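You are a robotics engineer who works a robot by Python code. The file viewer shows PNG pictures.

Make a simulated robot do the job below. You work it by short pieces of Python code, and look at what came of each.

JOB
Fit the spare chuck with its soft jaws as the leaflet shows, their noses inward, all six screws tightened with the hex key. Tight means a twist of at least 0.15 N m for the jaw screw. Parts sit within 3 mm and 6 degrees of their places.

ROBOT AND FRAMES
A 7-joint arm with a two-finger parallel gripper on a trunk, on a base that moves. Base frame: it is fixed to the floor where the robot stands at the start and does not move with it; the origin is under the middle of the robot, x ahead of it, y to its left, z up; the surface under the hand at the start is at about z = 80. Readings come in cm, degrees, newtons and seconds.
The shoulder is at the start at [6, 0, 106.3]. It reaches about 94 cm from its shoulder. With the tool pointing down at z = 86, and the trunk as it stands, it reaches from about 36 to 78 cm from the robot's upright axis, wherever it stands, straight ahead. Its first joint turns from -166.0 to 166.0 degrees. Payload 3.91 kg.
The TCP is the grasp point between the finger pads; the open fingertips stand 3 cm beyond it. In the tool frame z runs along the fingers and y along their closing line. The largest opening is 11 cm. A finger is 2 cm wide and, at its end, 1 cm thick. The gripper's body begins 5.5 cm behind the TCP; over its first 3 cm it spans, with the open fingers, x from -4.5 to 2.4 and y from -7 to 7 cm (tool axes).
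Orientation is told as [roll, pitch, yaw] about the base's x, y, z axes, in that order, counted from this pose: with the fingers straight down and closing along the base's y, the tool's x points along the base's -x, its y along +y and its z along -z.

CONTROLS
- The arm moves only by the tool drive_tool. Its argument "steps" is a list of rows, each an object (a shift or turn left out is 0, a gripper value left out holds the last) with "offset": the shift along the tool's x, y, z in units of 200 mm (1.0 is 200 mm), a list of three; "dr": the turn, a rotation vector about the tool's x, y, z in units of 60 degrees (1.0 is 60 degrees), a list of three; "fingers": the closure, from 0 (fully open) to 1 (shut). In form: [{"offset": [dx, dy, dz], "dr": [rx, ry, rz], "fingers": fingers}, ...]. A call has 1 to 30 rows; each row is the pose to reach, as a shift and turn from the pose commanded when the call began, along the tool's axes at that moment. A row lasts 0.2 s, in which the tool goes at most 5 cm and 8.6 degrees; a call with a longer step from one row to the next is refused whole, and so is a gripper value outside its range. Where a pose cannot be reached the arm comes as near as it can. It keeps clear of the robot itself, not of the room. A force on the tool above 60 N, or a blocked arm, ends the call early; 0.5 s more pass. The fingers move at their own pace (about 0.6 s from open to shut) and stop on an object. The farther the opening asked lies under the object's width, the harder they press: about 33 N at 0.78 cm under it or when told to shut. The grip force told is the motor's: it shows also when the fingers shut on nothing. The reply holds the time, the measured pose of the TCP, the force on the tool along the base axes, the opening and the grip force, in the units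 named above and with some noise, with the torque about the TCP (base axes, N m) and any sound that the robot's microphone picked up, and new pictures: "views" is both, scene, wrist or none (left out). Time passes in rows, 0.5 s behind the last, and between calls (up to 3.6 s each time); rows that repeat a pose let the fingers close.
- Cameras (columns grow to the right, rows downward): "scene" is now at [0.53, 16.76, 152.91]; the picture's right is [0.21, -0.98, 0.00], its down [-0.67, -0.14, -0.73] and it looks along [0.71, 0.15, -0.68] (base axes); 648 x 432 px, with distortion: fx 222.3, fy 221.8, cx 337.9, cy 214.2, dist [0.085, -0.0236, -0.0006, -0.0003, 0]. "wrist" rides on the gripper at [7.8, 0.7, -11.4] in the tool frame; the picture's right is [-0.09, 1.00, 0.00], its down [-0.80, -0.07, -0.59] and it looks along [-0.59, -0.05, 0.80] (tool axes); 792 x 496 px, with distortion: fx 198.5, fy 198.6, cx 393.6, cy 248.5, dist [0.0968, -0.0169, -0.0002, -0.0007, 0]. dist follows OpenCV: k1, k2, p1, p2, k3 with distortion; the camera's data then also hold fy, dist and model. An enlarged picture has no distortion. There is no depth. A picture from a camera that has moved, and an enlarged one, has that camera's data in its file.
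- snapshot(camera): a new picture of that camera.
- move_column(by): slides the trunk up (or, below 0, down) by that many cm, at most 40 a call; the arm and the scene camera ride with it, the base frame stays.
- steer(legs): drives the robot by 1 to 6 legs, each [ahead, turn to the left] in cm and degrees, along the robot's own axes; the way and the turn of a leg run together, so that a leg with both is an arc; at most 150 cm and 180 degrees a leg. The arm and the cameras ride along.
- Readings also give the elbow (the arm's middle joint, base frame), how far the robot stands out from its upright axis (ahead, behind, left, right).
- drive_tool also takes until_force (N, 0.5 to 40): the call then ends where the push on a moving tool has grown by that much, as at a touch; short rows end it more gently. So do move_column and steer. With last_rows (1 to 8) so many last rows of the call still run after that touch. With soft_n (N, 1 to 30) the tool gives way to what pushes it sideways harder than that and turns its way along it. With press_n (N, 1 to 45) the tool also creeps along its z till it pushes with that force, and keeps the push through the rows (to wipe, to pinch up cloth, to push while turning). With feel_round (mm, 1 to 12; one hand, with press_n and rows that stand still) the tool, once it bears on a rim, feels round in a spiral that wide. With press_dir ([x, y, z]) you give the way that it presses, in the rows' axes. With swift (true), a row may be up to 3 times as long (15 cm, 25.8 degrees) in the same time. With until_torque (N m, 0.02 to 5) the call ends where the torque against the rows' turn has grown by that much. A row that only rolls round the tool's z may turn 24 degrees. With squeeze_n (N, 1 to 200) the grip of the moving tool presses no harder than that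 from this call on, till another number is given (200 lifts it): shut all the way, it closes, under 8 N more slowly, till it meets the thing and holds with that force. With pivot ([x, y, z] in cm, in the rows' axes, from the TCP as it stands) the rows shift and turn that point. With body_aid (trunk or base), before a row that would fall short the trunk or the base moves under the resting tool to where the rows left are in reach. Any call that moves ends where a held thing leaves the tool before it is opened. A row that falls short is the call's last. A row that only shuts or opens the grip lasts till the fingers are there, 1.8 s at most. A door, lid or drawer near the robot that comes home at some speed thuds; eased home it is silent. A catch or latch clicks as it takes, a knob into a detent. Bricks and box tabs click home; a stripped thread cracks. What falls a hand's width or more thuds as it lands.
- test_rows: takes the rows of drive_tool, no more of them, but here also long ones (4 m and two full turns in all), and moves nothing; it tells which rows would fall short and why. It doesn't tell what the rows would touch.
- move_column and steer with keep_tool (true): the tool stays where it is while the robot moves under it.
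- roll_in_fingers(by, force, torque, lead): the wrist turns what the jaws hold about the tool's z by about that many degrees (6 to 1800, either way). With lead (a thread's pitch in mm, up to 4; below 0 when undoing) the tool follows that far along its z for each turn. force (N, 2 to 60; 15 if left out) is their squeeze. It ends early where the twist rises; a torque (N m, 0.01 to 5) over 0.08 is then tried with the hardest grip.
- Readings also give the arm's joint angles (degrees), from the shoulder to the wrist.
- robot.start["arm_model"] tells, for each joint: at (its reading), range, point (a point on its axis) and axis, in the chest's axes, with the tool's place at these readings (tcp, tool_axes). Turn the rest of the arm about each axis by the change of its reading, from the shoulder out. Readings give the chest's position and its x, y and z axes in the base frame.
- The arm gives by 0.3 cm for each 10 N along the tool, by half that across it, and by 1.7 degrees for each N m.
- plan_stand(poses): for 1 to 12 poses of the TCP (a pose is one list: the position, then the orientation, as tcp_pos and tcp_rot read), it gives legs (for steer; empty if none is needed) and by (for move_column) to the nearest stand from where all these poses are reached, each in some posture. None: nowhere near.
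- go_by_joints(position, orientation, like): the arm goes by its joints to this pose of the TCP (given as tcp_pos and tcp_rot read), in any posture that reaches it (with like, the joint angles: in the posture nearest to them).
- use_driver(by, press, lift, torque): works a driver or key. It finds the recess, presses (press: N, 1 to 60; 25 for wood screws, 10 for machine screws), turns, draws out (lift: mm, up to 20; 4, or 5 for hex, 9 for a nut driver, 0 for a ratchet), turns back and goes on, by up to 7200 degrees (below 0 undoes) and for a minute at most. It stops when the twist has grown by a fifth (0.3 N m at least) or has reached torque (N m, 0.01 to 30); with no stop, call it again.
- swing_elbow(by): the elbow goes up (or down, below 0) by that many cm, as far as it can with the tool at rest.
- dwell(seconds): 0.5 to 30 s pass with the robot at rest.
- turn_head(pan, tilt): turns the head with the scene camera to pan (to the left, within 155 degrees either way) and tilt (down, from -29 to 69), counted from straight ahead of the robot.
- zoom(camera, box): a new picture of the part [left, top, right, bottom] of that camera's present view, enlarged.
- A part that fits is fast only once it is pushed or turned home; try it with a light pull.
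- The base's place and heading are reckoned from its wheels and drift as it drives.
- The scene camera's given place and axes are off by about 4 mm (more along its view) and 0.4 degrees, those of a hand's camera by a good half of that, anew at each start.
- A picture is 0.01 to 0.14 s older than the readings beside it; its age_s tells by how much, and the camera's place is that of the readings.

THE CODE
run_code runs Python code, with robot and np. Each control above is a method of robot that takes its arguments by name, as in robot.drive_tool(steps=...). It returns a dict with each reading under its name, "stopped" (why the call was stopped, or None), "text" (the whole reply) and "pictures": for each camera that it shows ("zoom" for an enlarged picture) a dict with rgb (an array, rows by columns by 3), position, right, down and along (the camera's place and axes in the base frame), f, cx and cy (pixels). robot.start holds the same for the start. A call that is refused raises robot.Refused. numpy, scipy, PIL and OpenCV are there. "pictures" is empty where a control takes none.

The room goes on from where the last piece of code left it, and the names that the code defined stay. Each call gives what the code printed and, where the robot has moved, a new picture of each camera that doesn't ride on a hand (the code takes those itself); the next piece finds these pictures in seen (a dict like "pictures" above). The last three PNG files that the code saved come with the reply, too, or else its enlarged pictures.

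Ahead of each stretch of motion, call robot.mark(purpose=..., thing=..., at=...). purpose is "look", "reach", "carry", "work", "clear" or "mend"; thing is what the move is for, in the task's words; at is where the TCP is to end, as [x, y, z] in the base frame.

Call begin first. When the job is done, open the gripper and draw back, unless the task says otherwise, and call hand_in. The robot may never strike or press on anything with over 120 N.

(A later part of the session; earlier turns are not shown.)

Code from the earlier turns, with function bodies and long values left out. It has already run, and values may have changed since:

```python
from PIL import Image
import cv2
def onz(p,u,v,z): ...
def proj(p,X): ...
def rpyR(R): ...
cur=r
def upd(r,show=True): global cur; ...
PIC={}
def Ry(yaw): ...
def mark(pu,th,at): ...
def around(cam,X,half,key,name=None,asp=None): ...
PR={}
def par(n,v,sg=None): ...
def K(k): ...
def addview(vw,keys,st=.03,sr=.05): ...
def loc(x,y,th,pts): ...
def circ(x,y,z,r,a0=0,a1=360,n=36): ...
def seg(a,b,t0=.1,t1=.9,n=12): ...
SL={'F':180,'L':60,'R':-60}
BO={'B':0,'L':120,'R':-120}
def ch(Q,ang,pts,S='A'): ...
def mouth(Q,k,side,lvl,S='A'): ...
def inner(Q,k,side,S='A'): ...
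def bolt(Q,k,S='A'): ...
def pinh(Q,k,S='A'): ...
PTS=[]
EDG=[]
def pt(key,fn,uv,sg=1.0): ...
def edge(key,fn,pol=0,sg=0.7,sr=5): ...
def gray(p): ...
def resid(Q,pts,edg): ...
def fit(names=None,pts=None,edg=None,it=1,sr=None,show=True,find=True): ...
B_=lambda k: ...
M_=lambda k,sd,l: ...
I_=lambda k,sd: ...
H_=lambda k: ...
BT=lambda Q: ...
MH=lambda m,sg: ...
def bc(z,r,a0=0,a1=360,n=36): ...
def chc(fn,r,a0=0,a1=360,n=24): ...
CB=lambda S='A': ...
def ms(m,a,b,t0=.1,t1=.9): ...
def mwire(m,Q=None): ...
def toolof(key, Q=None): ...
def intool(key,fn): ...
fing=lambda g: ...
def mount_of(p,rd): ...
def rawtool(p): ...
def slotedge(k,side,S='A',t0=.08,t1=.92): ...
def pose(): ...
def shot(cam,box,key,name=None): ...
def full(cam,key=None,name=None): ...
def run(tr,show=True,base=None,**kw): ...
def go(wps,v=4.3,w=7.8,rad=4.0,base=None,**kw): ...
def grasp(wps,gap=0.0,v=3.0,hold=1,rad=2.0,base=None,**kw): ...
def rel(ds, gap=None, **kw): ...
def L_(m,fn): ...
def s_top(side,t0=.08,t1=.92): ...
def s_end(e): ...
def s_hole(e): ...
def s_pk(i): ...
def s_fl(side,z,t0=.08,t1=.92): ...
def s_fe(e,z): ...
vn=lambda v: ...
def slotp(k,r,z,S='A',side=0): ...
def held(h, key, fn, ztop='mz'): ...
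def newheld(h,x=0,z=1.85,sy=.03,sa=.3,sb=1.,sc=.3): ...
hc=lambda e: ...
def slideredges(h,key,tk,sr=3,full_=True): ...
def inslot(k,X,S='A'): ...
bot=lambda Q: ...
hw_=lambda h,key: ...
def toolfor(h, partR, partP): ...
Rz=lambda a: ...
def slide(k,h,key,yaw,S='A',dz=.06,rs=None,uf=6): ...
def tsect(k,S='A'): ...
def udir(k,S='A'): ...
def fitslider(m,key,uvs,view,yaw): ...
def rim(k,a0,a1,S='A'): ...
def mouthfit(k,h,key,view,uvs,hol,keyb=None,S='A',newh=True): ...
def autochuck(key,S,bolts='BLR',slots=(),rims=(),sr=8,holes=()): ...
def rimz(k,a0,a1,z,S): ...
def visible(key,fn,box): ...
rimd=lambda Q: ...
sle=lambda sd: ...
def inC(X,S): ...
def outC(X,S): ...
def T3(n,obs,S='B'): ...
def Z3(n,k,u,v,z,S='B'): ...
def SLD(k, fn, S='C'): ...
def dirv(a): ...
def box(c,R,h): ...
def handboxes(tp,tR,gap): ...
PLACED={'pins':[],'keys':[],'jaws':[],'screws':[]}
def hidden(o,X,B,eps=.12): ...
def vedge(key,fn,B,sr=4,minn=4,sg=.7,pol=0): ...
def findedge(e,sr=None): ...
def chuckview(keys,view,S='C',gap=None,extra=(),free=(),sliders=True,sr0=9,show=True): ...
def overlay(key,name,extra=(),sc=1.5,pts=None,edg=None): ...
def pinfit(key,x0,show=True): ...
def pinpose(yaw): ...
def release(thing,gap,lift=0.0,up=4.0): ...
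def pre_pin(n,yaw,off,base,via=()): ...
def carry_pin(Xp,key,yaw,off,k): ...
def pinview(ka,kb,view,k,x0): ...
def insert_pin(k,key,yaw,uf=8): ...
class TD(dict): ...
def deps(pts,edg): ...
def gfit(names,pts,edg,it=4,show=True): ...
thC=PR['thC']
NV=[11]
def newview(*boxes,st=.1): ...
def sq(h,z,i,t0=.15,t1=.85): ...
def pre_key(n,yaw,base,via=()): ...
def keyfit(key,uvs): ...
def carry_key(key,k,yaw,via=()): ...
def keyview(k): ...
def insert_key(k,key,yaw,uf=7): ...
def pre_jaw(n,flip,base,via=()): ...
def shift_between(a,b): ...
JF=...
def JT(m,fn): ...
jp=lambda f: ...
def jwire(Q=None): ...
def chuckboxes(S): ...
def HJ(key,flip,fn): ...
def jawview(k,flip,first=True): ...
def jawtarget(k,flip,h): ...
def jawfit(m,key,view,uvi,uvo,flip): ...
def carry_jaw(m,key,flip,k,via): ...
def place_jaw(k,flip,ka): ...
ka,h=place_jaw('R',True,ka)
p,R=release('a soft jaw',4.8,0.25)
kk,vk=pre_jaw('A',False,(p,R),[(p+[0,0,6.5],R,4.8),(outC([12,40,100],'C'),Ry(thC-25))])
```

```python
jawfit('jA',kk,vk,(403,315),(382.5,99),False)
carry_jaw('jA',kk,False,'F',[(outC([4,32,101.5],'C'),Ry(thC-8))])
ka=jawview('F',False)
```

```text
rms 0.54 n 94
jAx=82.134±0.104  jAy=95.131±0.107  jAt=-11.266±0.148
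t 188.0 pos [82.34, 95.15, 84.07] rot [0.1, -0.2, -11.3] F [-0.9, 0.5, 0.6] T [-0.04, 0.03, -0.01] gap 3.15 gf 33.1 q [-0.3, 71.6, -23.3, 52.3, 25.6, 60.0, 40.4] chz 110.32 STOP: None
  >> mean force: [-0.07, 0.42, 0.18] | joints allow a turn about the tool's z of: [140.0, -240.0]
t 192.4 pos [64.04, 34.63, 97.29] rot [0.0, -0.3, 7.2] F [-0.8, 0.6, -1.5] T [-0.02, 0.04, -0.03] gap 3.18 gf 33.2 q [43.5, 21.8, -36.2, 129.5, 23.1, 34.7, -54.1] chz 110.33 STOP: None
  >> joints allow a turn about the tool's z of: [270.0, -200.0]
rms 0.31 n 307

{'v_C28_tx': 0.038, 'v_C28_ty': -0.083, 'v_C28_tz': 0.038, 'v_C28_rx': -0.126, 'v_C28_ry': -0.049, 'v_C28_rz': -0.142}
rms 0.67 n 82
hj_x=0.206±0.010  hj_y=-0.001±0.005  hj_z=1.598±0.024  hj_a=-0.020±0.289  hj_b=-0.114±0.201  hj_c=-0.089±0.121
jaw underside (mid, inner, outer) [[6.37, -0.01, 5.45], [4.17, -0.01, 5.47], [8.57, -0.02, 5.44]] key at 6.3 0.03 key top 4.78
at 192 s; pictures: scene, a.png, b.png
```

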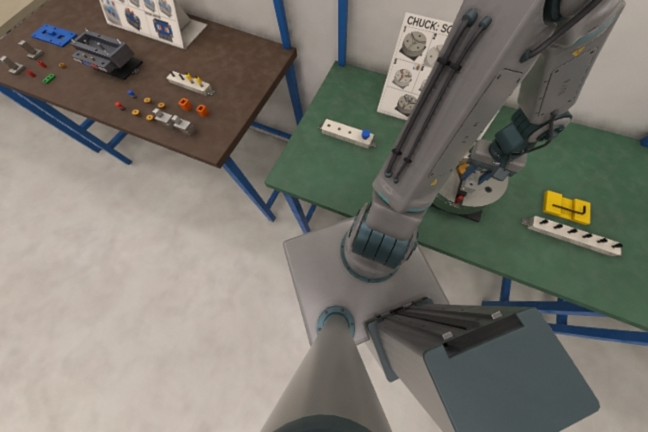

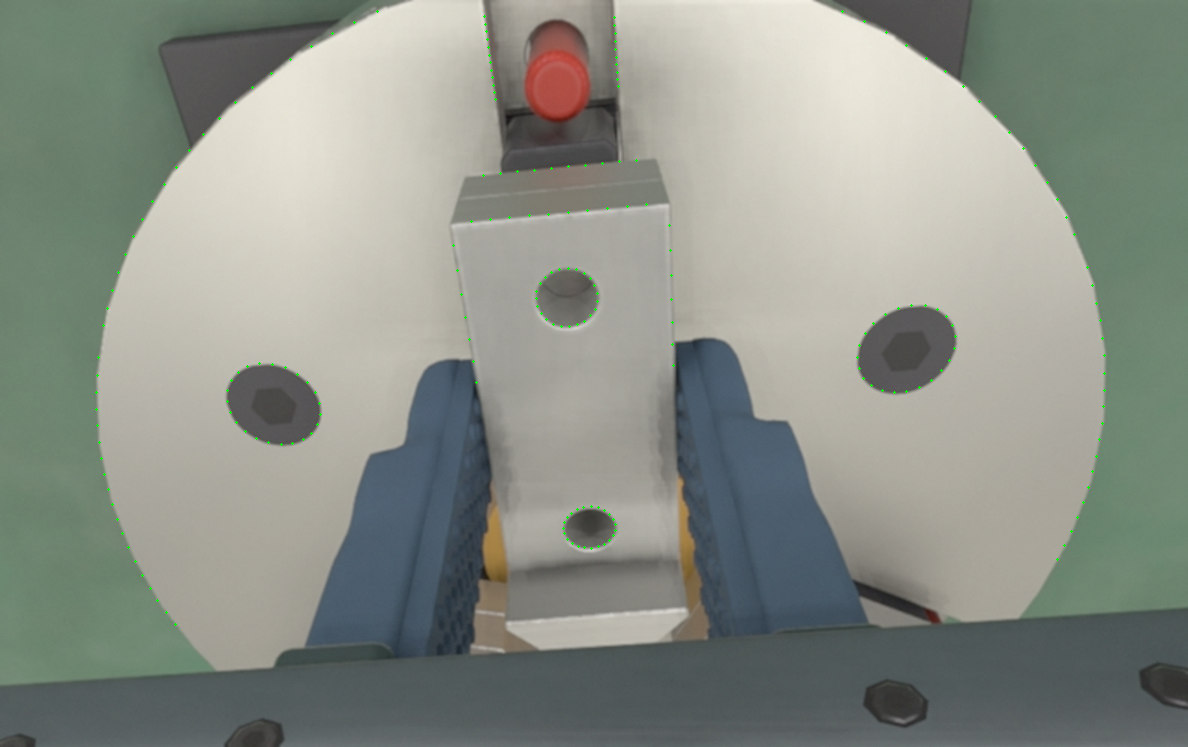

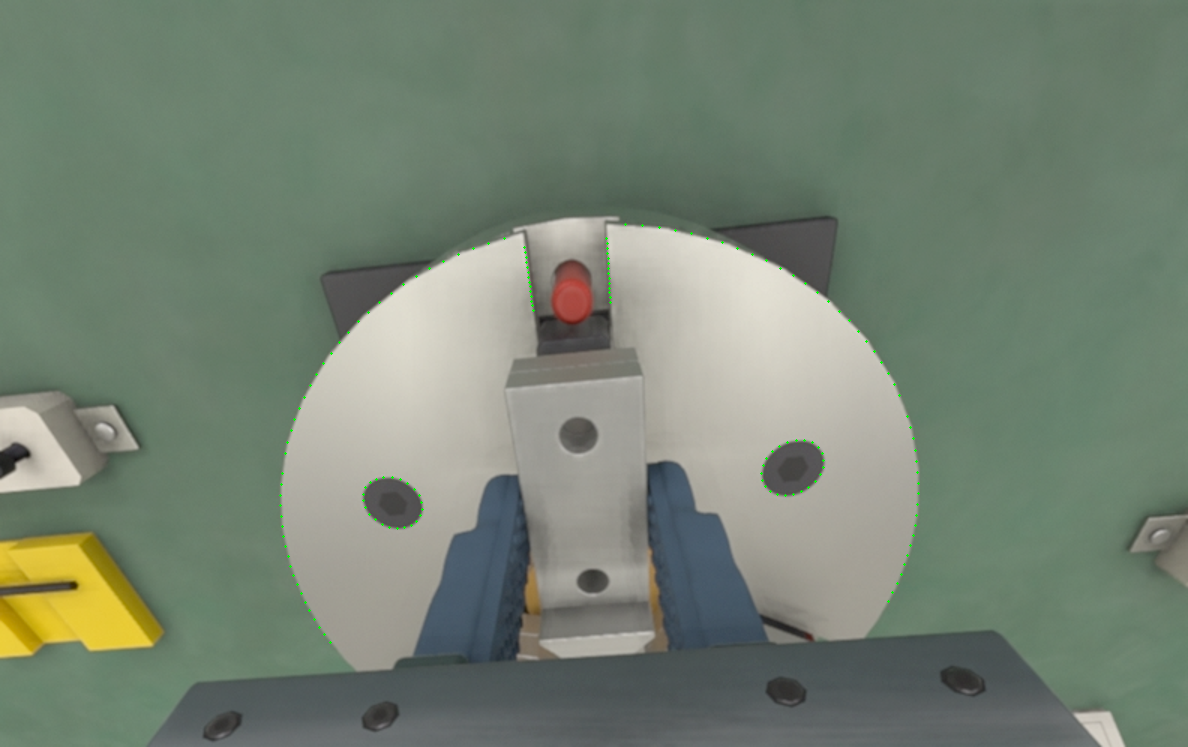

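```python
ka,h=place_jaw('F',False,ka)
shot('wrist',[0,170,260,330],'Cr5','c.png');PIC['Cr5']['view']=PIC[ka]['view']
```

```text
t 193.3 pos [64.18, 34.72, 96.93] rot [-0.1, 0.3, 7.2] F [0.3, -0.5, 0.1] T [0.02, 0.0, 0.01] gap 3.18 gf 33.3 q [43.3, 22.5, -36.1, 129.2, 23.0, 34.6, -53.8] chz 110.32 STOP: None
  >> joints allow a turn about the tool's z of: [270.0, -200.0]
rms 0.3 n 304

{'v_C29_tx': 0.005, 'v_C29_ty': -0.068, 'v_C29_tz': 0.081, 'v_C29_rx': -0.112, 'v_C29_ry': 0.025, 'v_C29_rz': -0.032}
rms 0.69 n 81
hj_x=0.210±0.011  hj_y=-0.000±0.005  hj_z=1.591±0.025  hj_a=-0.045±0.289  hj_b=-0.035±0.201  hj_c=-0.132±0.122
jaw underside (mid, inner, outer) [[6.32, -0.04, 5.13], [4.12, -0.04, 5.12], [8.52, -0.05, 5.14]] key at 6.3 0.03 key top 4.78
err [ 0.02 -0.08 -1.55]
t 195.7 pos [64.34, 34.4, 95.22] rot [-0.1, 0.0, 7.2] F [-2.0, 0.9, 6.2] T [0.13, -0.16, -0.01] gap 3.18 gf 33.0 q [45.9, 24.7, -33.6, 129.6, 25.9, 32.1, -56.5] chz 110.3 STOP: None
  >> joints allow a turn about the tool's z of: [270.0, -200.0]
rms 0.33 n 293

{'v_C30_tx': 0.125, 'v_C30_ty': -0.064, 'v_C30_tz': 0.057, 'v_C30_rx': -0.099, 'v_C30_ry': -0.104, 'v_C30_rz': -0.034}
rms 0.58 n 83
hj_x=0.208±0.010  hj_y=-0.001±0.005  hj_z=1.596±0.023  hj_a=-0.023±0.288  hj_b=-0.133±0.199  hj_c=-0.009±0.115
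jaw underside (mid, inner, outer) [[6.24, 0.11, 3.46], [4.04, 0.12, 3.47], [8.44, 0.1, 3.45]] key at 6.3 0.03 key top 4.78
gap under jaw -0.11188002350766624
at 196 s; pictures: scene, a.png, b.png, c.png
```

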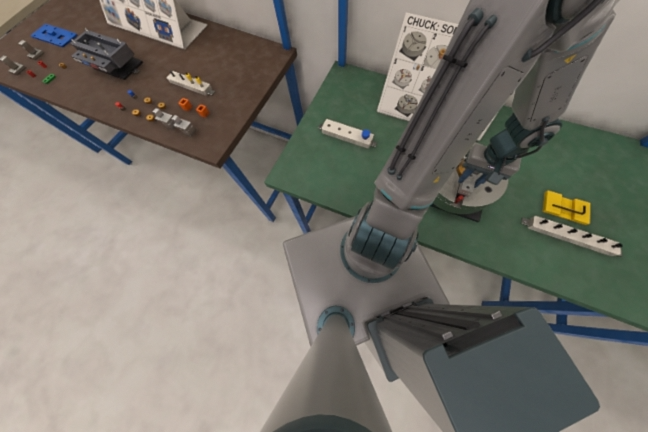

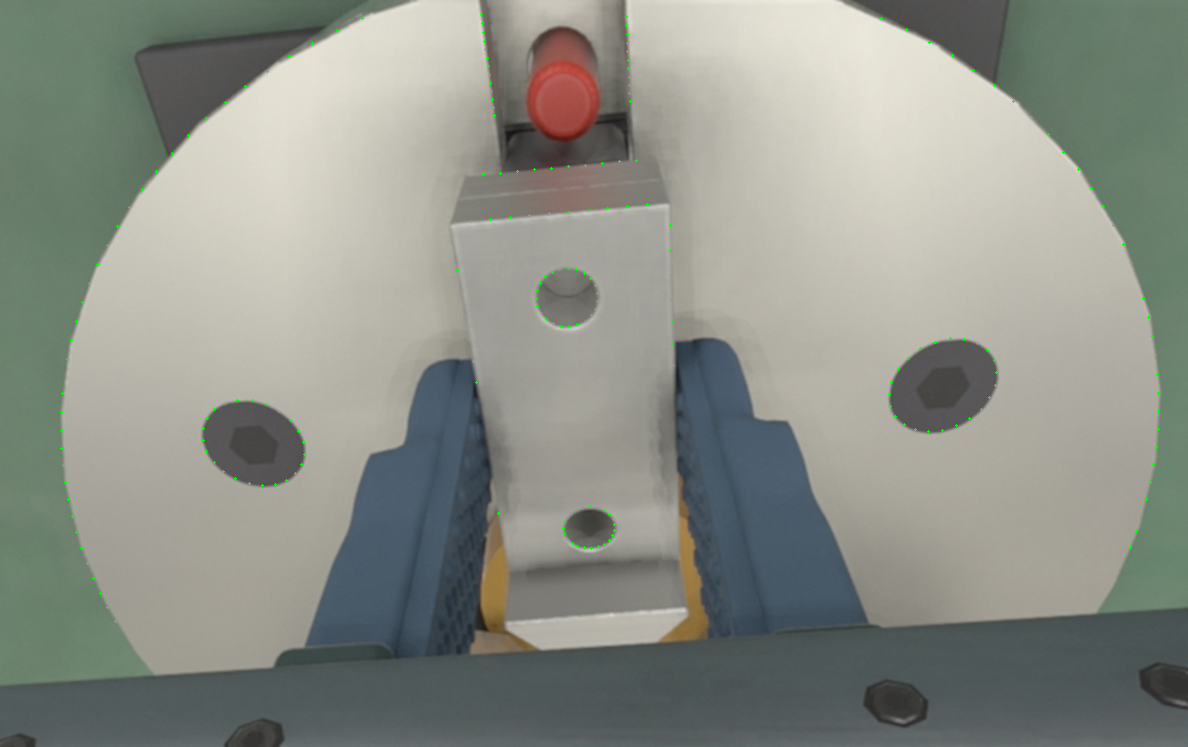

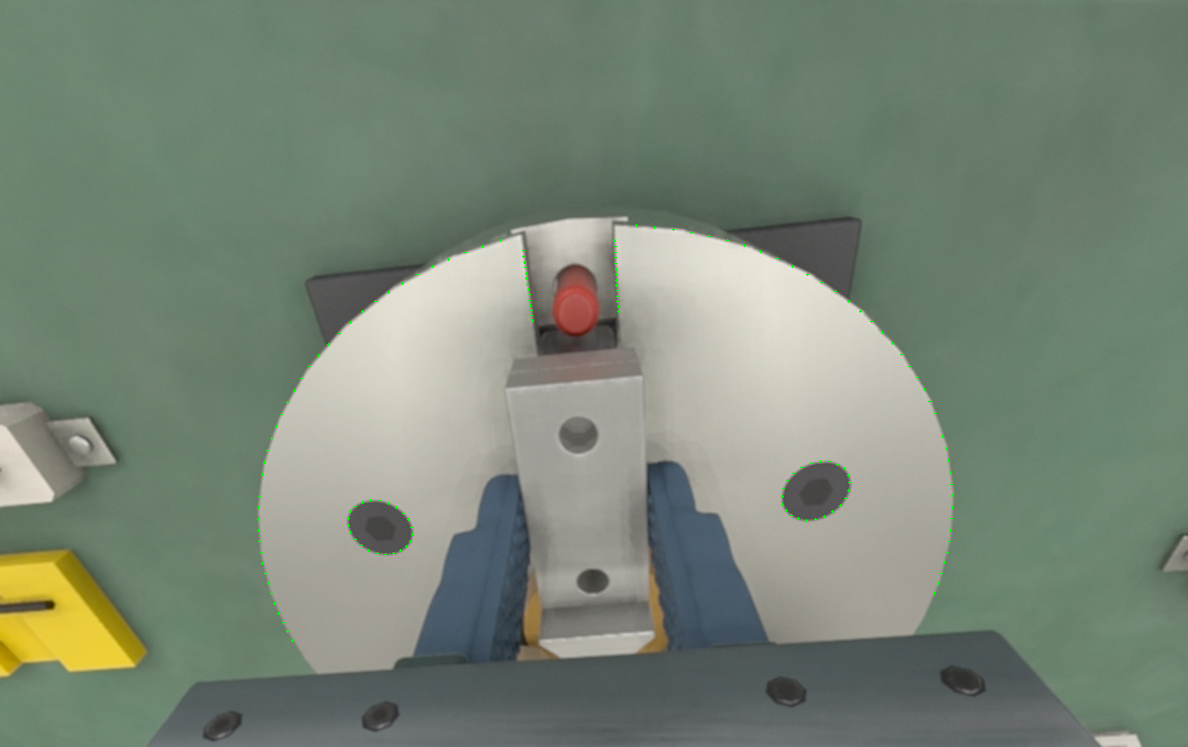

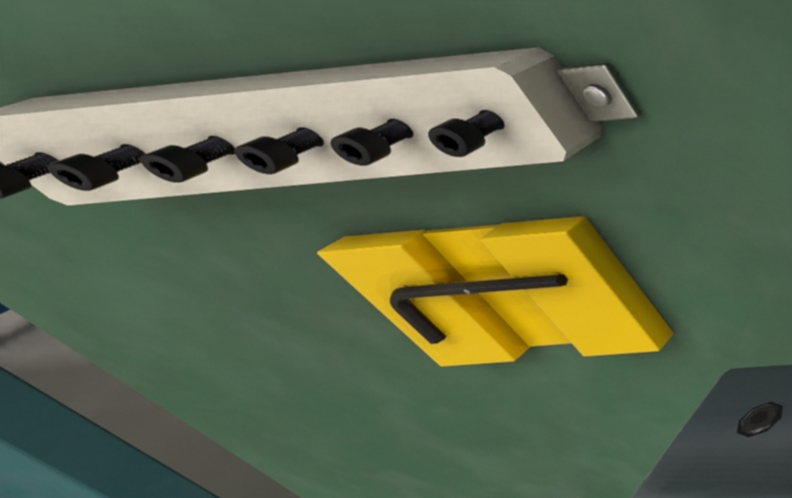

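```python
PLACED['jaws'].append('F')
p,R=release('a soft jaw',4.8,0.3)
go([(p+[0,0,6],R,4.8)],base=(p,R),show=False)
shot('wrist',[230,80,570,300],'Cend','a.png');addview('v_Cend',['Cend'],.1,.12)
print('axis now',inC(cur['chest position'],'C'),np.degrees(np.arctan2(cur['chest axes'][0][1],cur['chest axes'][0][0]))-thC)
mark('reach','the first jaw screw',outC([-4.8,-28,86.8],'C'))
r=upd(robot.steer(legs=[[-23.5,0],[0,-64],[15.3,0]]));print(inC(r['chest position'],'C'),np.degrees(np.arctan2(cur['chest axes'][0][1],cur['chest axes'][0][0]))-thC)
full('wrist','D0','w.png');addview('v_D0',['D0'],.07,.12);print(inC(pose()[0],'C'),rpyR(pose()[1]))
```

```text
axis now [-42.21  16.04 110.28] 42.63604054290662
t 203.4 pos [32.62, -15.47, 101.32] rot [-0.2, 0.4, -57.1] F [-0.6, 0.1, 0.4] T [0.01, 0.01, 0.01] gap 4.79 gf 0.1 q [39.3, 17.0, -40.1, 127.1, 16.1, 41.1, -47.7] chz 110.26 STOP: None
[-45.22  -6.06 110.26] -21.581164410304552
[-43.88 -45.71 101.35] [ -0.07   0.37 -57.15]
at 203 s; pictures: scene, a.png, w.png
```

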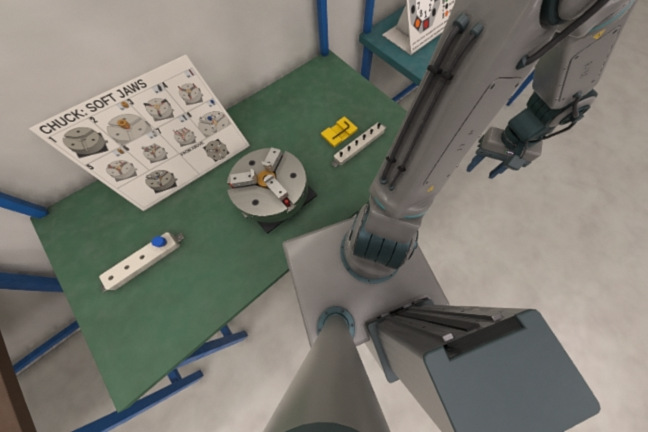

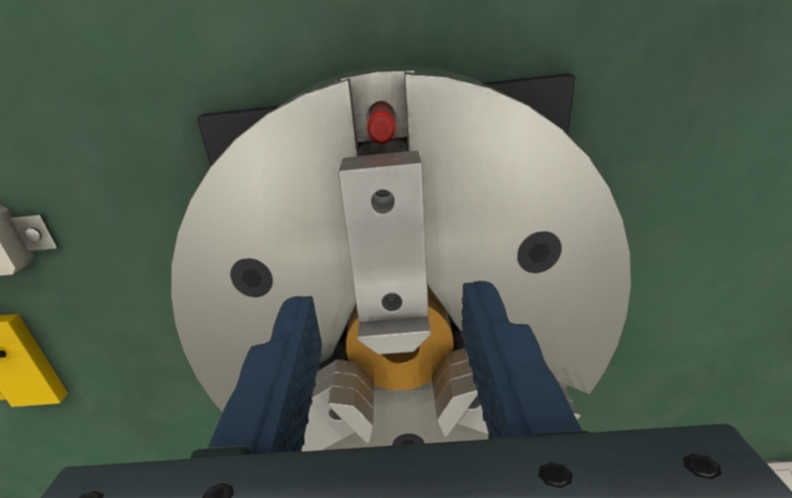

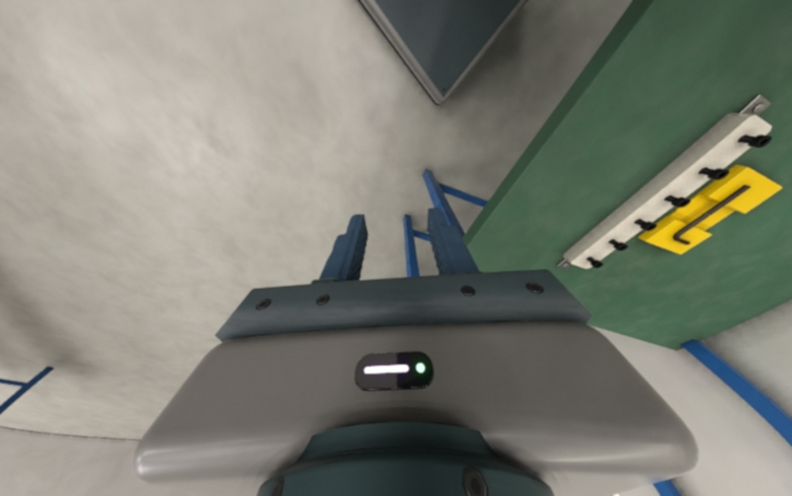

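```python
shot('scene',[218,140,318,232],'D0s','a.png');shot('scene',[312,110,394,170],'D0r','b.png');shot('wrist',[545,85,792,280],'D0w','c.png');PIC['D0w']['view']='v_D0'
shot('scene',[140,222,190,260],'D0p')
```

```text
at 203 s; pictures: a.png, b.png, c.png
```

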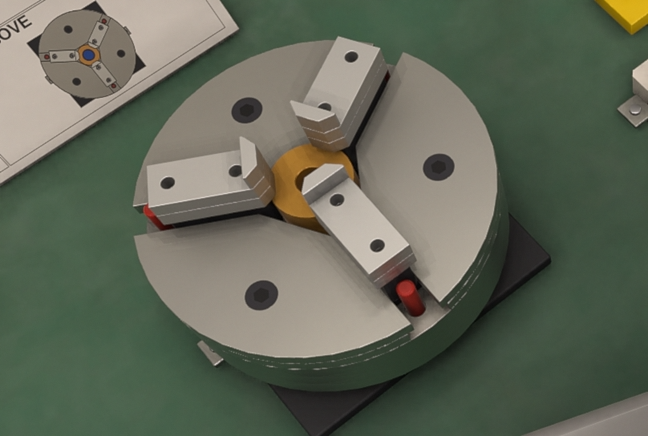

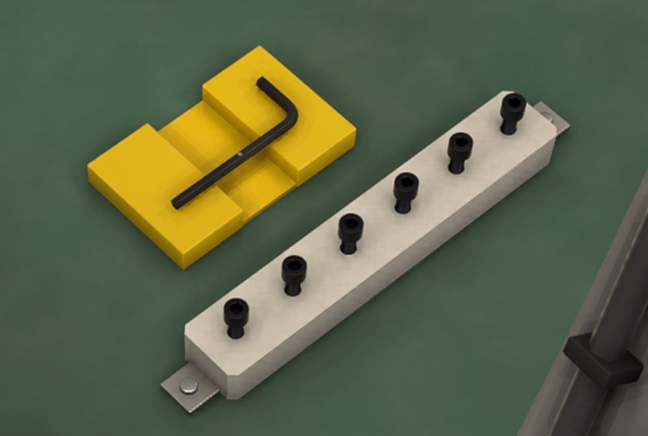

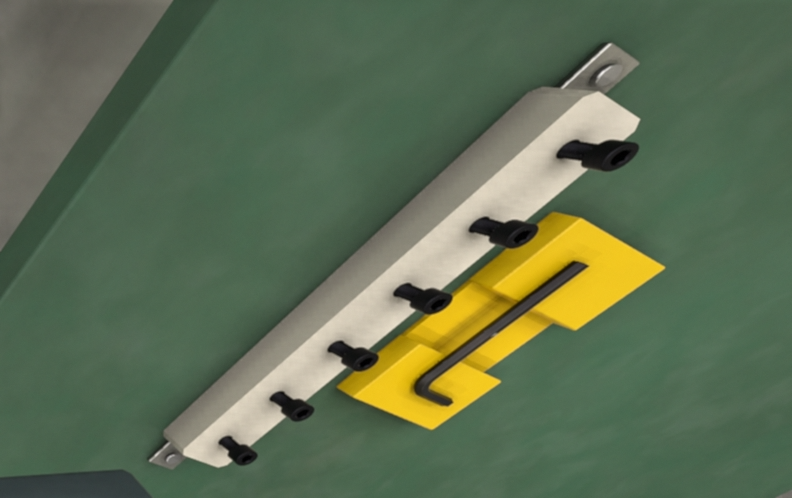

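```python
for a in ('cx','cy','th'): par(a+'D',PR[a+'C'],2)
p0,e0=len(PTS),len(EDG)
for k,uv in {'B':(247,110),'L':(261,295),'R':(438,167)}.items(): pt('D0s',lambda Q,k=k:bolt(Q,k,'D'),uv,1.5)
nm=['cxD','cyD','thD'];fit(nm,pts=PTS[p0:],edg=[])
par('jzt',PR['sz']+2.4,.05)
def JS(k,fn,S='D'):
    # jaw on slot k (jaw x points inward)
    return lambda Q:ch(Q,SL[k],loc(Q['jr'+k],Q['js'+k],180+Q['ja'+k],np.atleast_2d(fn(Q))+[0,0,Q['jzt']]),S)
for k,(r_,s_) in {'L':(6.28,.03),'R':(6.32,.12),'F':(6.24,.11)}.items():
    par('jr'+k,r_,.08);par('js'+k,s_,.08);par('ja'+k,0,.7);nm+=['jr'+k,'js'+k,'ja'+k]
B=chuckboxes('D')
def jawedges(key,B,S='D',ks='LRF',holes=True):
    c=K(key)
    for k in ks:
        Bk=[b for b in B if np.linalg.norm(b[0]-slotp(k,PR['sr'+k]-.25,PR['sz']+1.17,S))>.01]
        for f in ['side+','side-','end']+[f for f,e_ in (('hi',-1),('ho',1)) if (k,e_) not in PLACED['screws']]: vedge(key,JS(k,JF[f],S),Bk,sr=3)
for k in BO: vedge('D0s',chc(lambda Q,k=k:bolt(Q,k,'D'),'rbh'),B)
for k in SL: vedge('D0s',rim(k,8,58,'D'),B);vedge('D0s',rim(k,-58,-8,'D'),B)
jawedges('D0s',B)
fit(nm+['jzt'],pts=PTS[p0:],edg=EDG[e0:],it=2);overlay('D0s','a.png',sc=2);thD=PR['thD']
for i,(a,b) in enumerate([((236,308),(621,156)),((294,266),(520,235)),((351,224),(437,302)),((406,183),(364,361)),((460,143),(301,413)),((514,103),(245,457))]): T3(f's{i+1}',[('D0r',*a),('D0w',*b)],'D')
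T3('sh1',[('D0r',236,332),('D0w',570,150)],'D')
T3('hexL',[('D0r',175,205),('D0w',580,264)],'D');T3('hexS',[('D0r',261,81),('D0w',447,403)],'D')
T3('cr1',[('D0r',87,166),('D0w',665,268)],'D');T3('cr2',[('D0r',148,123),('D0w',576,331)],'D');T3('cr3',[('D0r',202,85),('D0w',501,381)],'D');T3('cr4',[('D0r',259,45),('D0w',432,430)],'D');T3('cr5',[('D0r',183,252),('D0w',580,218)],'D');T3('cr5b',[('D0r',184,269),('D0w',555,211)],'D')
T3('rk',[('D0r',185,335),('D0w',640,119)],'D')
```

```text
rms 0.09 n 6
cxD=70.370±0.069  cyD=34.638±0.059  thD=6.832±0.418
rms 0.36 n 457
cxD=70.353±0.009  cyD=34.647±0.008  thD=6.887±0.094  jrL=6.319±0.020  jsL=0.025±0.030  jaL=0.187±0.305  jrR=6.343±0.027  jsR=0.110±0.027  jaR=0.125±0.306  jrF=6.297±0.026  jsF=0.113±0.017  jaF=-0.083±0.282  jzt=93.770±0.038
s1 [ -5.02 -28.02  84.61] 0.1
s2 [ -5.   -32.03  84.49] 0.09
s3 [ -5.05 -36.    84.52] 0.08
s4 [ -4.99 -40.01  84.45] 0.09
s5 [ -4.97 -44.03  84.45] 0.12
s6 [ -5.02 -48.02  84.45] 0.07
sh1 [ -5.03 -28.05  82.71] 0.17
hexL [  3.52 -31.32  82.12] 0.15
hexS [  6.65 -40.41  82.26] 0.13
cr1 [  8.91 -29.65  81.8 ] 0.18
cr2 [  8.84 -33.99  81.91] 0.15
cr3 [  8.91 -38.02  81.8 ] 0.11
cr4 [  8.94 -42.36  81.81] 0.13
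cr5 [  1.03 -29.7   81.79] 0.06
cr5b [  0.89 -29.63  80.65] 0.12
rk [ -3.39 -25.98  82.63] 0.15
at 203 s; pictures: a.png
```

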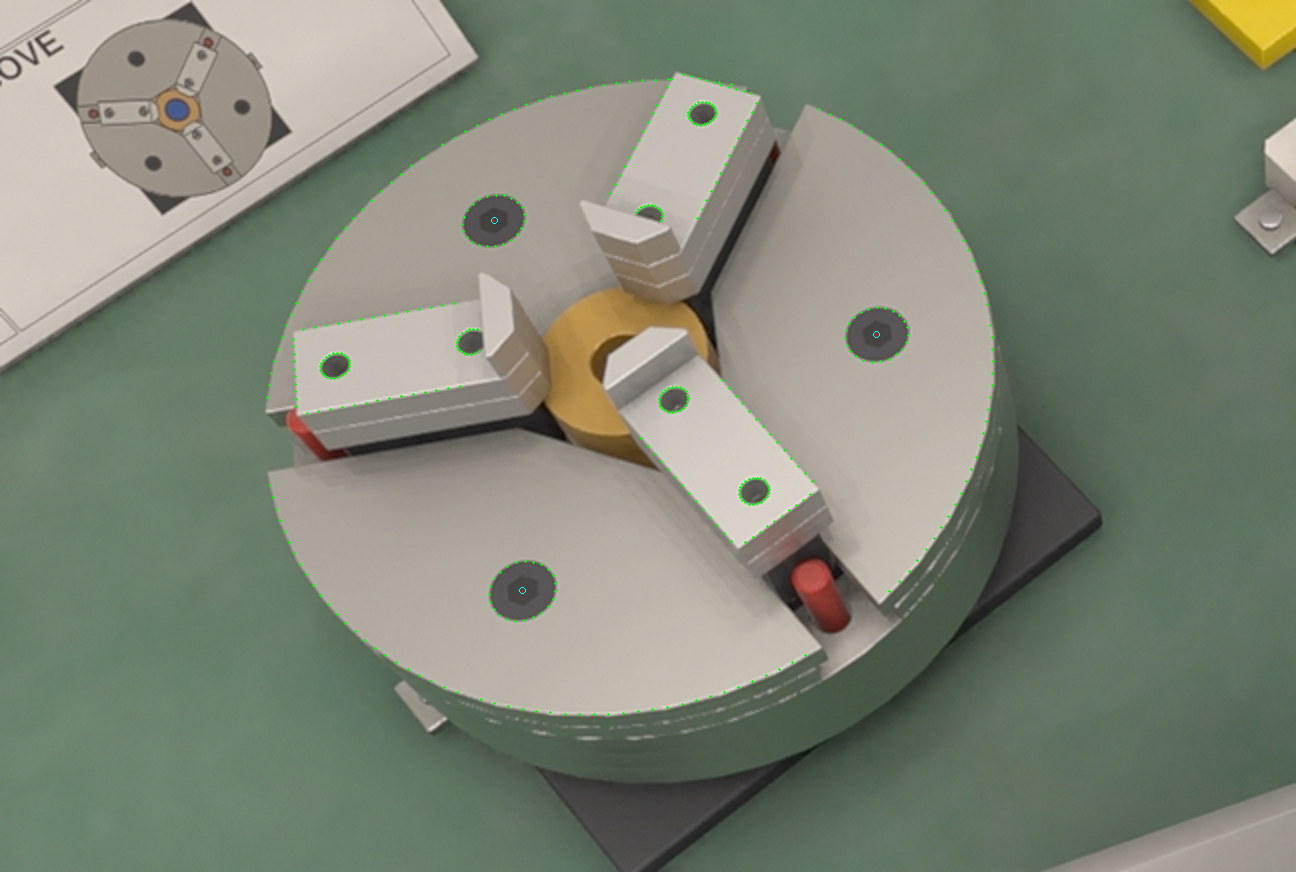

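```python
def newview(*boxes,st=.1):
    NV[0]+=1;v=f'D{NV[0]}';ks=[]
    for i,b in enumerate(boxes):
        k=v+'abcd'[i];ks.append(k)
        if isinstance(b,tuple): around('wrist',b[0],b[1],k)
        else: shot('wrist',b,k)
    addview('v_'+v,ks,st,.12);return ks,'v_'+v
def bright(key,name,g=.55): Image.fromarray(np.clip(255*(PIC[key]['rgb']/255.)**g,0,255).astype(np.uint8)).save(name)
def pre_screw(i,yaw,off,base,via=()):
    X=outC([-5.0,-28.02-4*(i-1),84.5],'D');pm=np.r_[X[:2],89.0]+off*dirv(yaw)
    mark('reach','a jaw screw',np.r_[pm[:2],86.8])
    go(list(via)+[(pm+[0,0,5],Ry(yaw),2.8),(pm,Ry(yaw))],rad=3.5,base=base)
    ks,v=newview((X-[0,0,.8],42));bright(ks[0],'a.png');return ks[0],v,X
kk,vk,Xs=pre_screw(1,thD,-.4,pose())
```

```text
t 206.4 pos [68.3, 6.38, 88.79] rot [0.0, 0.3, 7.2] F [-0.9, -0.1, -0.3] T [0.0, 0.02, -0.01] gap 2.8 gf 0.0 q [2.2, 32.3, -8.1, 126.6, 11.2, 22.0, -40.8] chz 110.27 STOP: None
  >> joints allow a turn about the tool's z of: [260.0, -200.0]
at 206 s; pictures: scene, a.png
```

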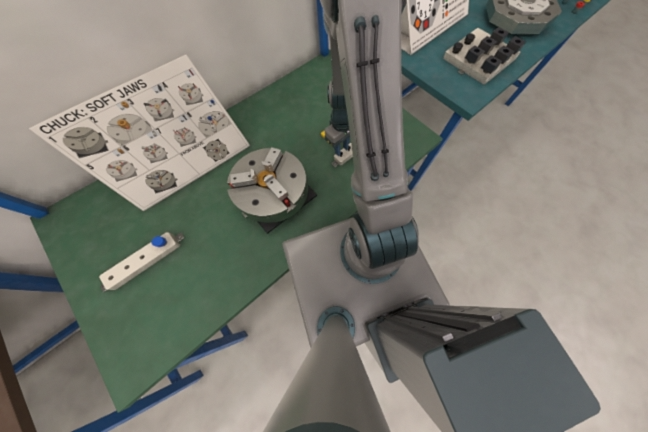

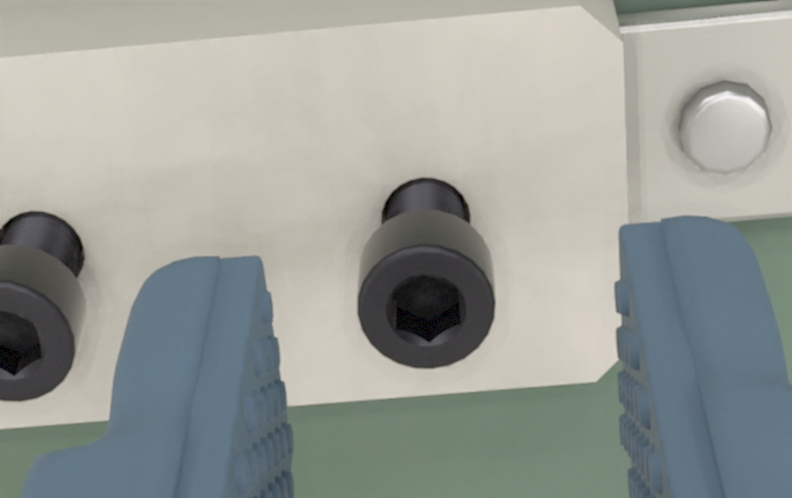

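```python
par('wr',.65,.005);par('wh',.72,.1);par('rz',82.62,.1);par('rhr',.45,.1)
def screwfit(key,X,yaw,free=()):
    par('wx',X[0],.5);par('wy',X[1],.5);par('wz',84.45,.04);e0=len(EDG)
    # coarse: darkest round blob near the prediction
    p=PIC[key];g=cv2.GaussianBlur(p['rgb'].astype(np.float32).mean(2),(0,0),22);u0,v0=proj(K(key),[X[0],X[1],84.45])[0].astype(int)
    sub=g[v0-70:v0+70,u0-70:u0+70];dv,du=np.unravel_index(sub.argmin(),sub.shape);Y=onz(K(key),u0-70+du,v0-70+dv,84.35);PR['wx'],PR['wy']=Y[:2]
    edge(key,lambda Q:circ(Q['wx'],Q['wy'],Q['wz'],Q['wr'],yaw-85,yaw+85,24),sr=5)
    edge(key,lambda Q:circ(Q['wx'],Q['wy'],Q['wz']-Q['wh'],Q['wr'],yaw+180-75,yaw+180-45,6),sr=5,sg=1.5);edge(key,lambda Q:circ(Q['wx'],Q['wy'],Q['wz']-Q['wh'],Q['wr'],yaw+180+45,yaw+180+75,6),sr=5,sg=1.5)
    fit(['wx','wy'],pts=[],edg=EDG[e0:e0+1],it=2,sr=18,show=False)
    fit(['wx','wy','wz']+list(free),pts=[],edg=EDG[e0:],it=2);overlay(key,'c.png',[circ(PR['wx'],PR['wy'],PR['rz'],PR['rhr'])],sc=1)
def holep(k,e_,h=0): return JS(k,lambda Q:[[-e_*Q['md'],0,h]])(PR)[0]   # e_=-1 inner, +1 outer
def carry_screw(key,yaw,off,k,e_,yaw2=None,zpre=101.2):
    yaw2=yaw if yaw2 is None else yaw2
    pg=np.array([PR['wx'],PR['wy'],PR['wz']+2.33])+off*dirv(yaw);Rg=Ry(yaw)
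    grasp([(pg,Rg)],base=toolof(key),v=2.0)
    if not 1.0<cur['finger_gap']<1.5: return
    pe=np.r_[holep(k,e_)[:2],zpre]+off*dirv(yaw2)
    mark('carry','a jaw screw',np.r_[pe[:2],97.8])
    m=pg*.5+pe*.5;m[2]=103.5
    go([(pg+[0,0,7.5],Rg),(m,Ry((yaw+yaw2)/2)),(np.r_[pe[:2],104.3],Ry(yaw2)),(pe,Ry(yaw2))],base=(pg,Rg),rad=3.2)
screwfit(kk,Xs,thD,['wh'])
carry_screw(kk,thD,-.4,'F',-1)
ks,v=newview([340,160,460,260],[230,80,570,300]);bright(ks[0],'a.png');around('scene',pose()[0]-[0,0,5],22,'Dsc','b.png')
```

```text
rms 0.41 n 36
wx=68.935±0.022  wy=6.323±0.003  wz=84.425±0.038  wh=0.713±0.025
t 207.9 pos [68.27, 6.11, 86.7] rot [-0.3, 0.0, 7.2] F [-0.1, 0.1, 0.3] T [-0.03, 0.01, 0.03] gap 1.04 gf 33.2 q [3.6, 35.1, -6.8, 126.7, 11.8, 18.5, -41.7] chz 110.26 STOP: None
  >> mean force: [-0.06, -0.14, -0.14] | joints allow a turn about the tool's z of: [270.0, -200.0]
t 210.7 pos [65.61, 33.87, 101.17] rot [-0.3, 0.0, 7.2] F [0.0, 0.1, -0.6] T [-0.03, 0.03, -0.01] gap 1.04 gf 32.9 q [-33.3, 11.1, 0.4, 130.7, -0.7, 38.2, 13.0] chz 110.26 STOP: None
  >> joints allow a turn about the tool's z of: [170.0, -250.0]
at 211 s; pictures: scene, c.png, a.png, b.png
```

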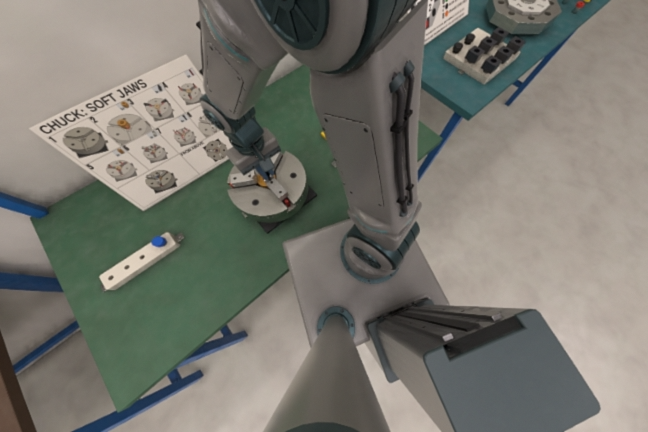

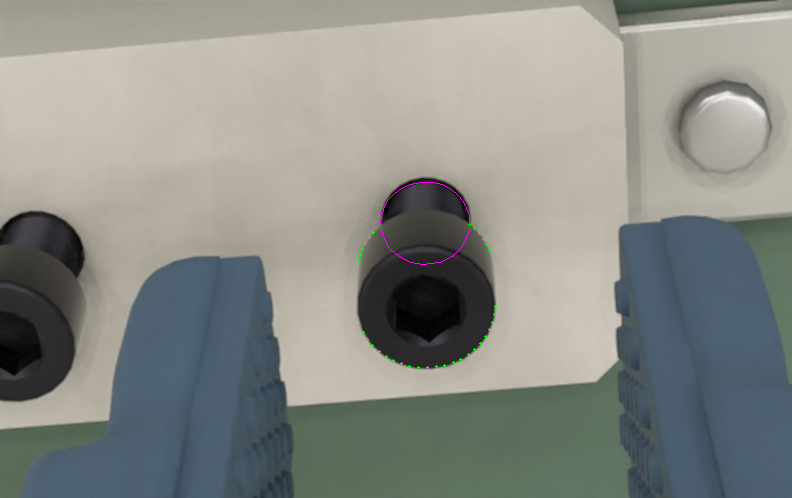

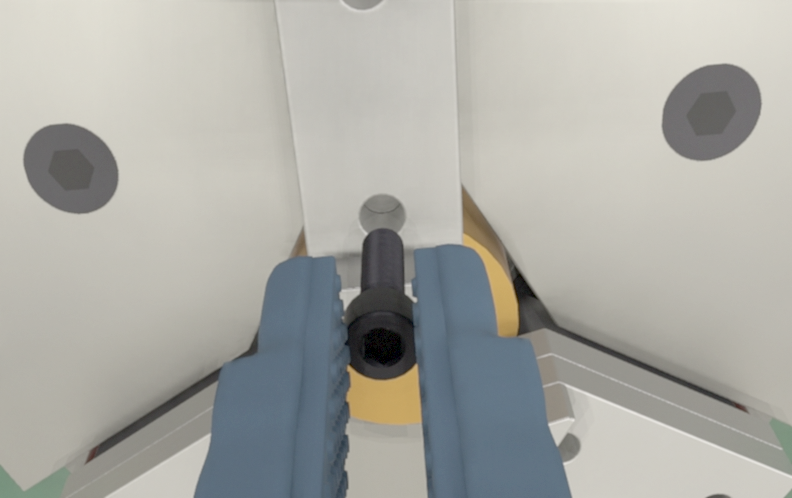

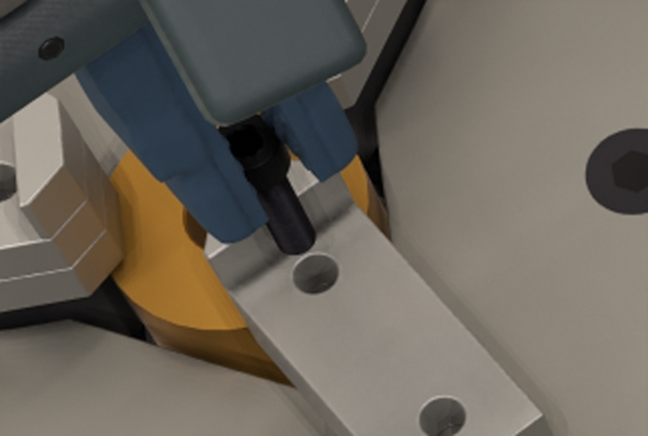

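```python
def jview(ks,v,extra=(),free=(),S='D',show=True,sr0=9):
    e0=len(EDG);tp,tR=toolof(ks[0]);B=handboxes(tp,tR,cur['finger_gap'])+chuckboxes(S)+list(extra)
    for key in ks:
        for k in BO: vedge(key,chc(lambda Q,k=k:bolt(Q,k,S),'rbh'),B)
        for k in SL: vedge(key,rim(k,8,58,S),B);vedge(key,rim(k,-58,-8,S),B)
    main=EDG[e0:];fit(vn(v),pts=[],edg=main,it=2,sr=sr0,show=False)
    for key in ks: jawedges(key,B,S)
    fit(vn(v)+list(free),pts=[],edg=EDG[e0:],it=2,show=show);return e0
par('sl',3.0,1);par('ssr',.39,.02)
def screwheld(key,x0,tkey=None,scene=None,free=()):
    par('qx',x0,.3);par('qy',0,.03);par('qz',2.38,.08);par('qdx',0,.15);par('qdy',0,.05);e0=len(EDG)
    tipc=lambda Q:(Q['qx']+Q['qdx'],Q['qy']+Q['qdy'],Q['qz']+.75+Q['sl'])
    edge(key,intool(key,lambda Q:circ(Q['qx'],Q['qy'],Q['qz'],Q['wr'],125,235,14)),sr=5,pol=0)
    edge(key,intool(key,lambda Q:circ(*tipc(Q),Q['ssr'],-65,65,14)),sr=5)
    for s_ in (1,-1): edge(key,intool(key,lambda Q,s_=s_:seg([Q['qx']+.03,Q['qy']+s_*Q['ssr'],Q['qz']],np.array(tipc(Q))+[.03,s_*Q['ssr'],0],.65,.95,8)),sr=4)
    return e0,tipc
tp,tR=toolof(ks[0]);sb=lambda x0:[box(tp+tR@[x0,0,2.8],tR,[.85,.75,.55]),box(tp+tR@[x0,0,4.9],tR,[.6,.5,1.9])]
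jview(ks,v,sb(-.5),['jrF','jsF','jaF'])
e0,tipc=screwheld(ks[0],-.5);PR['sl']=3.1
pt(ks[0],intool(ks[0],lambda Q:[[Q['qx'],Q['qy'],Q['qz']]]),(382,346),2);pt(ks[0],intool(ks[0],lambda Q:[np.array(tipc(Q))+[Q['ssr'],0,0]]),(382.5,229),2)
addview('v_sc1',['Dsc'],.1,.05)
pt('Dsc',JS('F',lambda Q:[[Q['md'],0,0]]),(316,273.5),1);pt('Dsc',JS('F',lambda Q:[[-Q['md'],0,0]]),(443,416),1.5)
pt('Dsc',intool(ks[0],lambda Q:[tipc(Q)]),(296.5,238),1.5);pt('Dsc',intool(ks[0],lambda Q:[[Q['qx'],Q['qy'],Q['qz']]]),(247,141),2.5)
qn=['qx','qy','qz','qdx','qdy','sl'];fit(qn+vn('v_sc1'),pts=PTS[-6:],edg=[]);fit(qn+['ssr']+vn('v_sc1'),pts=PTS[-4:],edg=EDG[e0:],it=2)
tip=intool(ks[0],lambda Q:[tipc(Q)])(PR)[0];print('tip - hole',tip-holep('F',-1))
overlay(ks[0],'a.png');overlay('Dsc','b.png',[intool(ks[0],lambda Q:circ(*tipc(Q),Q['ssr']))(PR),intool(ks[0],lambda Q:circ(Q['qx'],Q['qy'],Q['qz'],Q['wr']))(PR)],sc=2)
```

```text
rms 0.67 n 360
jrF=6.284±0.008  jsF=0.111±0.010  jaF=-0.080±0.129
rms 0.35 n 12
qx=-0.479±0.055  qy=0.011±0.019  qz=2.388±0.076  qdx=-0.072±0.104  qdy=0.056±0.029  sl=2.963±0.182
rms 0.24 n 52
qx=-0.461±0.049  qy=0.008±0.008  qz=2.395±0.074  qdx=-0.058±0.082  qdy=0.061±0.011  sl=2.917±0.164  ssr=0.390±0.005
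tip - hole [-0.02 -0.    1.46]
at 211 s; pictures: a.png, b.png
```

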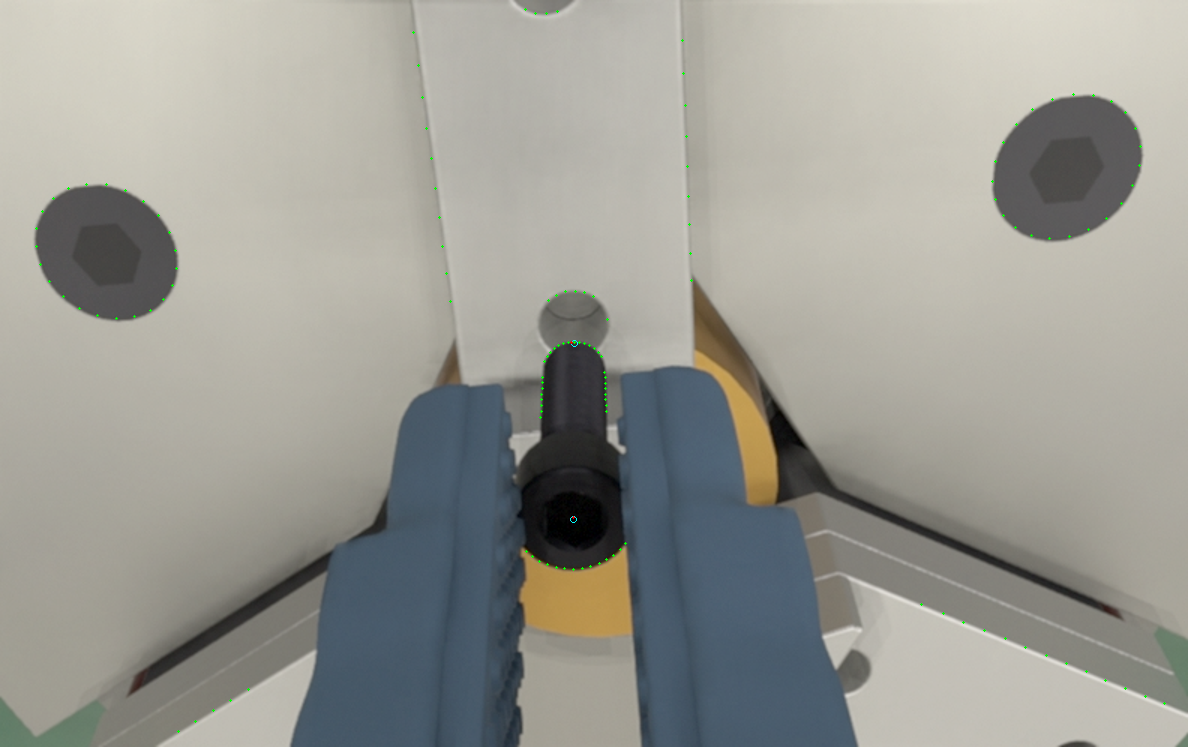

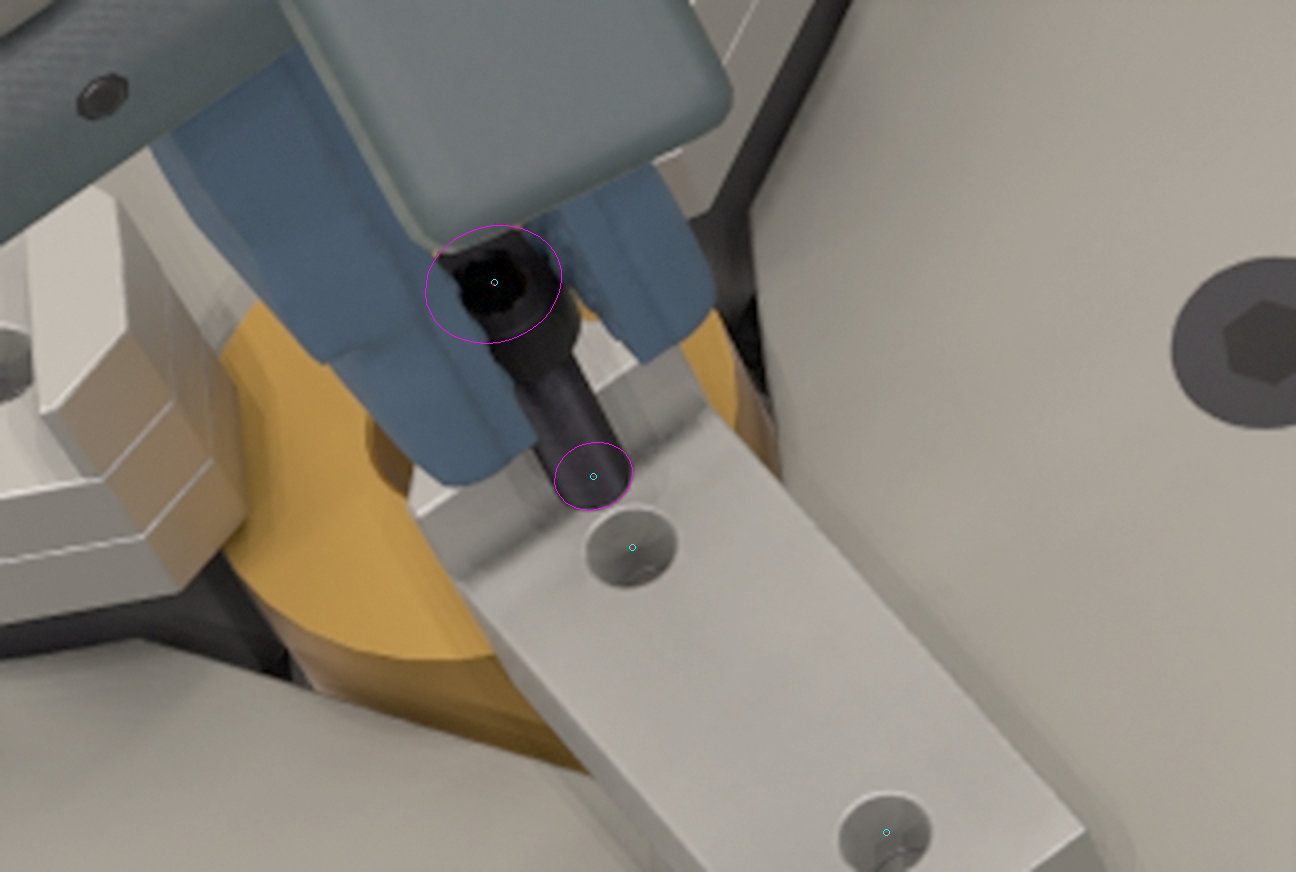

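```python
def insert_screw(key,k,e_,tipc,uf=5,hmin=-2.95):
    tip=intool(key,lambda Q:[tipc(Q)])(PR)[0];d=holep(k,e_)-tip;h0=-d[2]
    hs=list(np.arange(h0-.25,.35,-.35))+[.2,0,-.25,-.6,-1.0,-1.4,-1.8,-2.1]+list(np.arange(-2.3,hmin-.01,-.15))
    # towards the bottom the tip follows the slider's hole
    ds=SLD(k,hc(e_),'D')(PR)[0]-holep(k,e_);ds[2]=0;ds*=0.3
    z0=pose()[0][2];rel([np.r_[d[:2],d[2]+h]+ds*np.clip(-h/2,0,1) for h in hs],until_force=uf)
    ks,v=newview([340,160,460,260],[230,80,570,300]);tp,tR=toolof(ks[0]);jview(ks,v,[box(tp+tR@[PR['qx'],0,2.8],tR,[.85,.75,.55]),box(tp+tR@[PR['qx'],0,4.9],tR,[.6,.5,1.9])],show=False)
    top=intool(ks[0],lambda Q:[[Q['qx'],Q['qy'],Q['qz']]])(PR)[0]-holep(k,e_);print('head top rel. to hole mouth',top);bright(ks[0],'a.png');return top[2]
insert_screw(ks[0],'F',-1,tipc)
around('scene',pose()[0]-[0,0,3],22,'tmp','b.png')
```

```text
t 214.3 pos [65.64, 33.9, 97.46] rot [-0.2, 0.0, 7.2] F [-1.2, 2.5, 0.6] T [0.07, -0.02, 0.05] gap 1.04 gf 32.6 q [-35.7, 15.9, -2.3, 132.5, 0.8, 31.5, 11.5] chz 110.27 STOP: stopped in row 15: the force on the tool changed by as much as was asked; the commanded pose now lies on the row's line, as far along as the tool got
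  >> joints allow a turn about the tool's z of: [220.0, -250.0] | stopped in row 15: the force on the tool changed by as much as was asked; the commanded pose now lies on the row's line, as far along as the tool got
head top rel. to hole mouth [-0.07 -0.03  1.28]
at 214 s; pictures: scene, a.png, b.png
```

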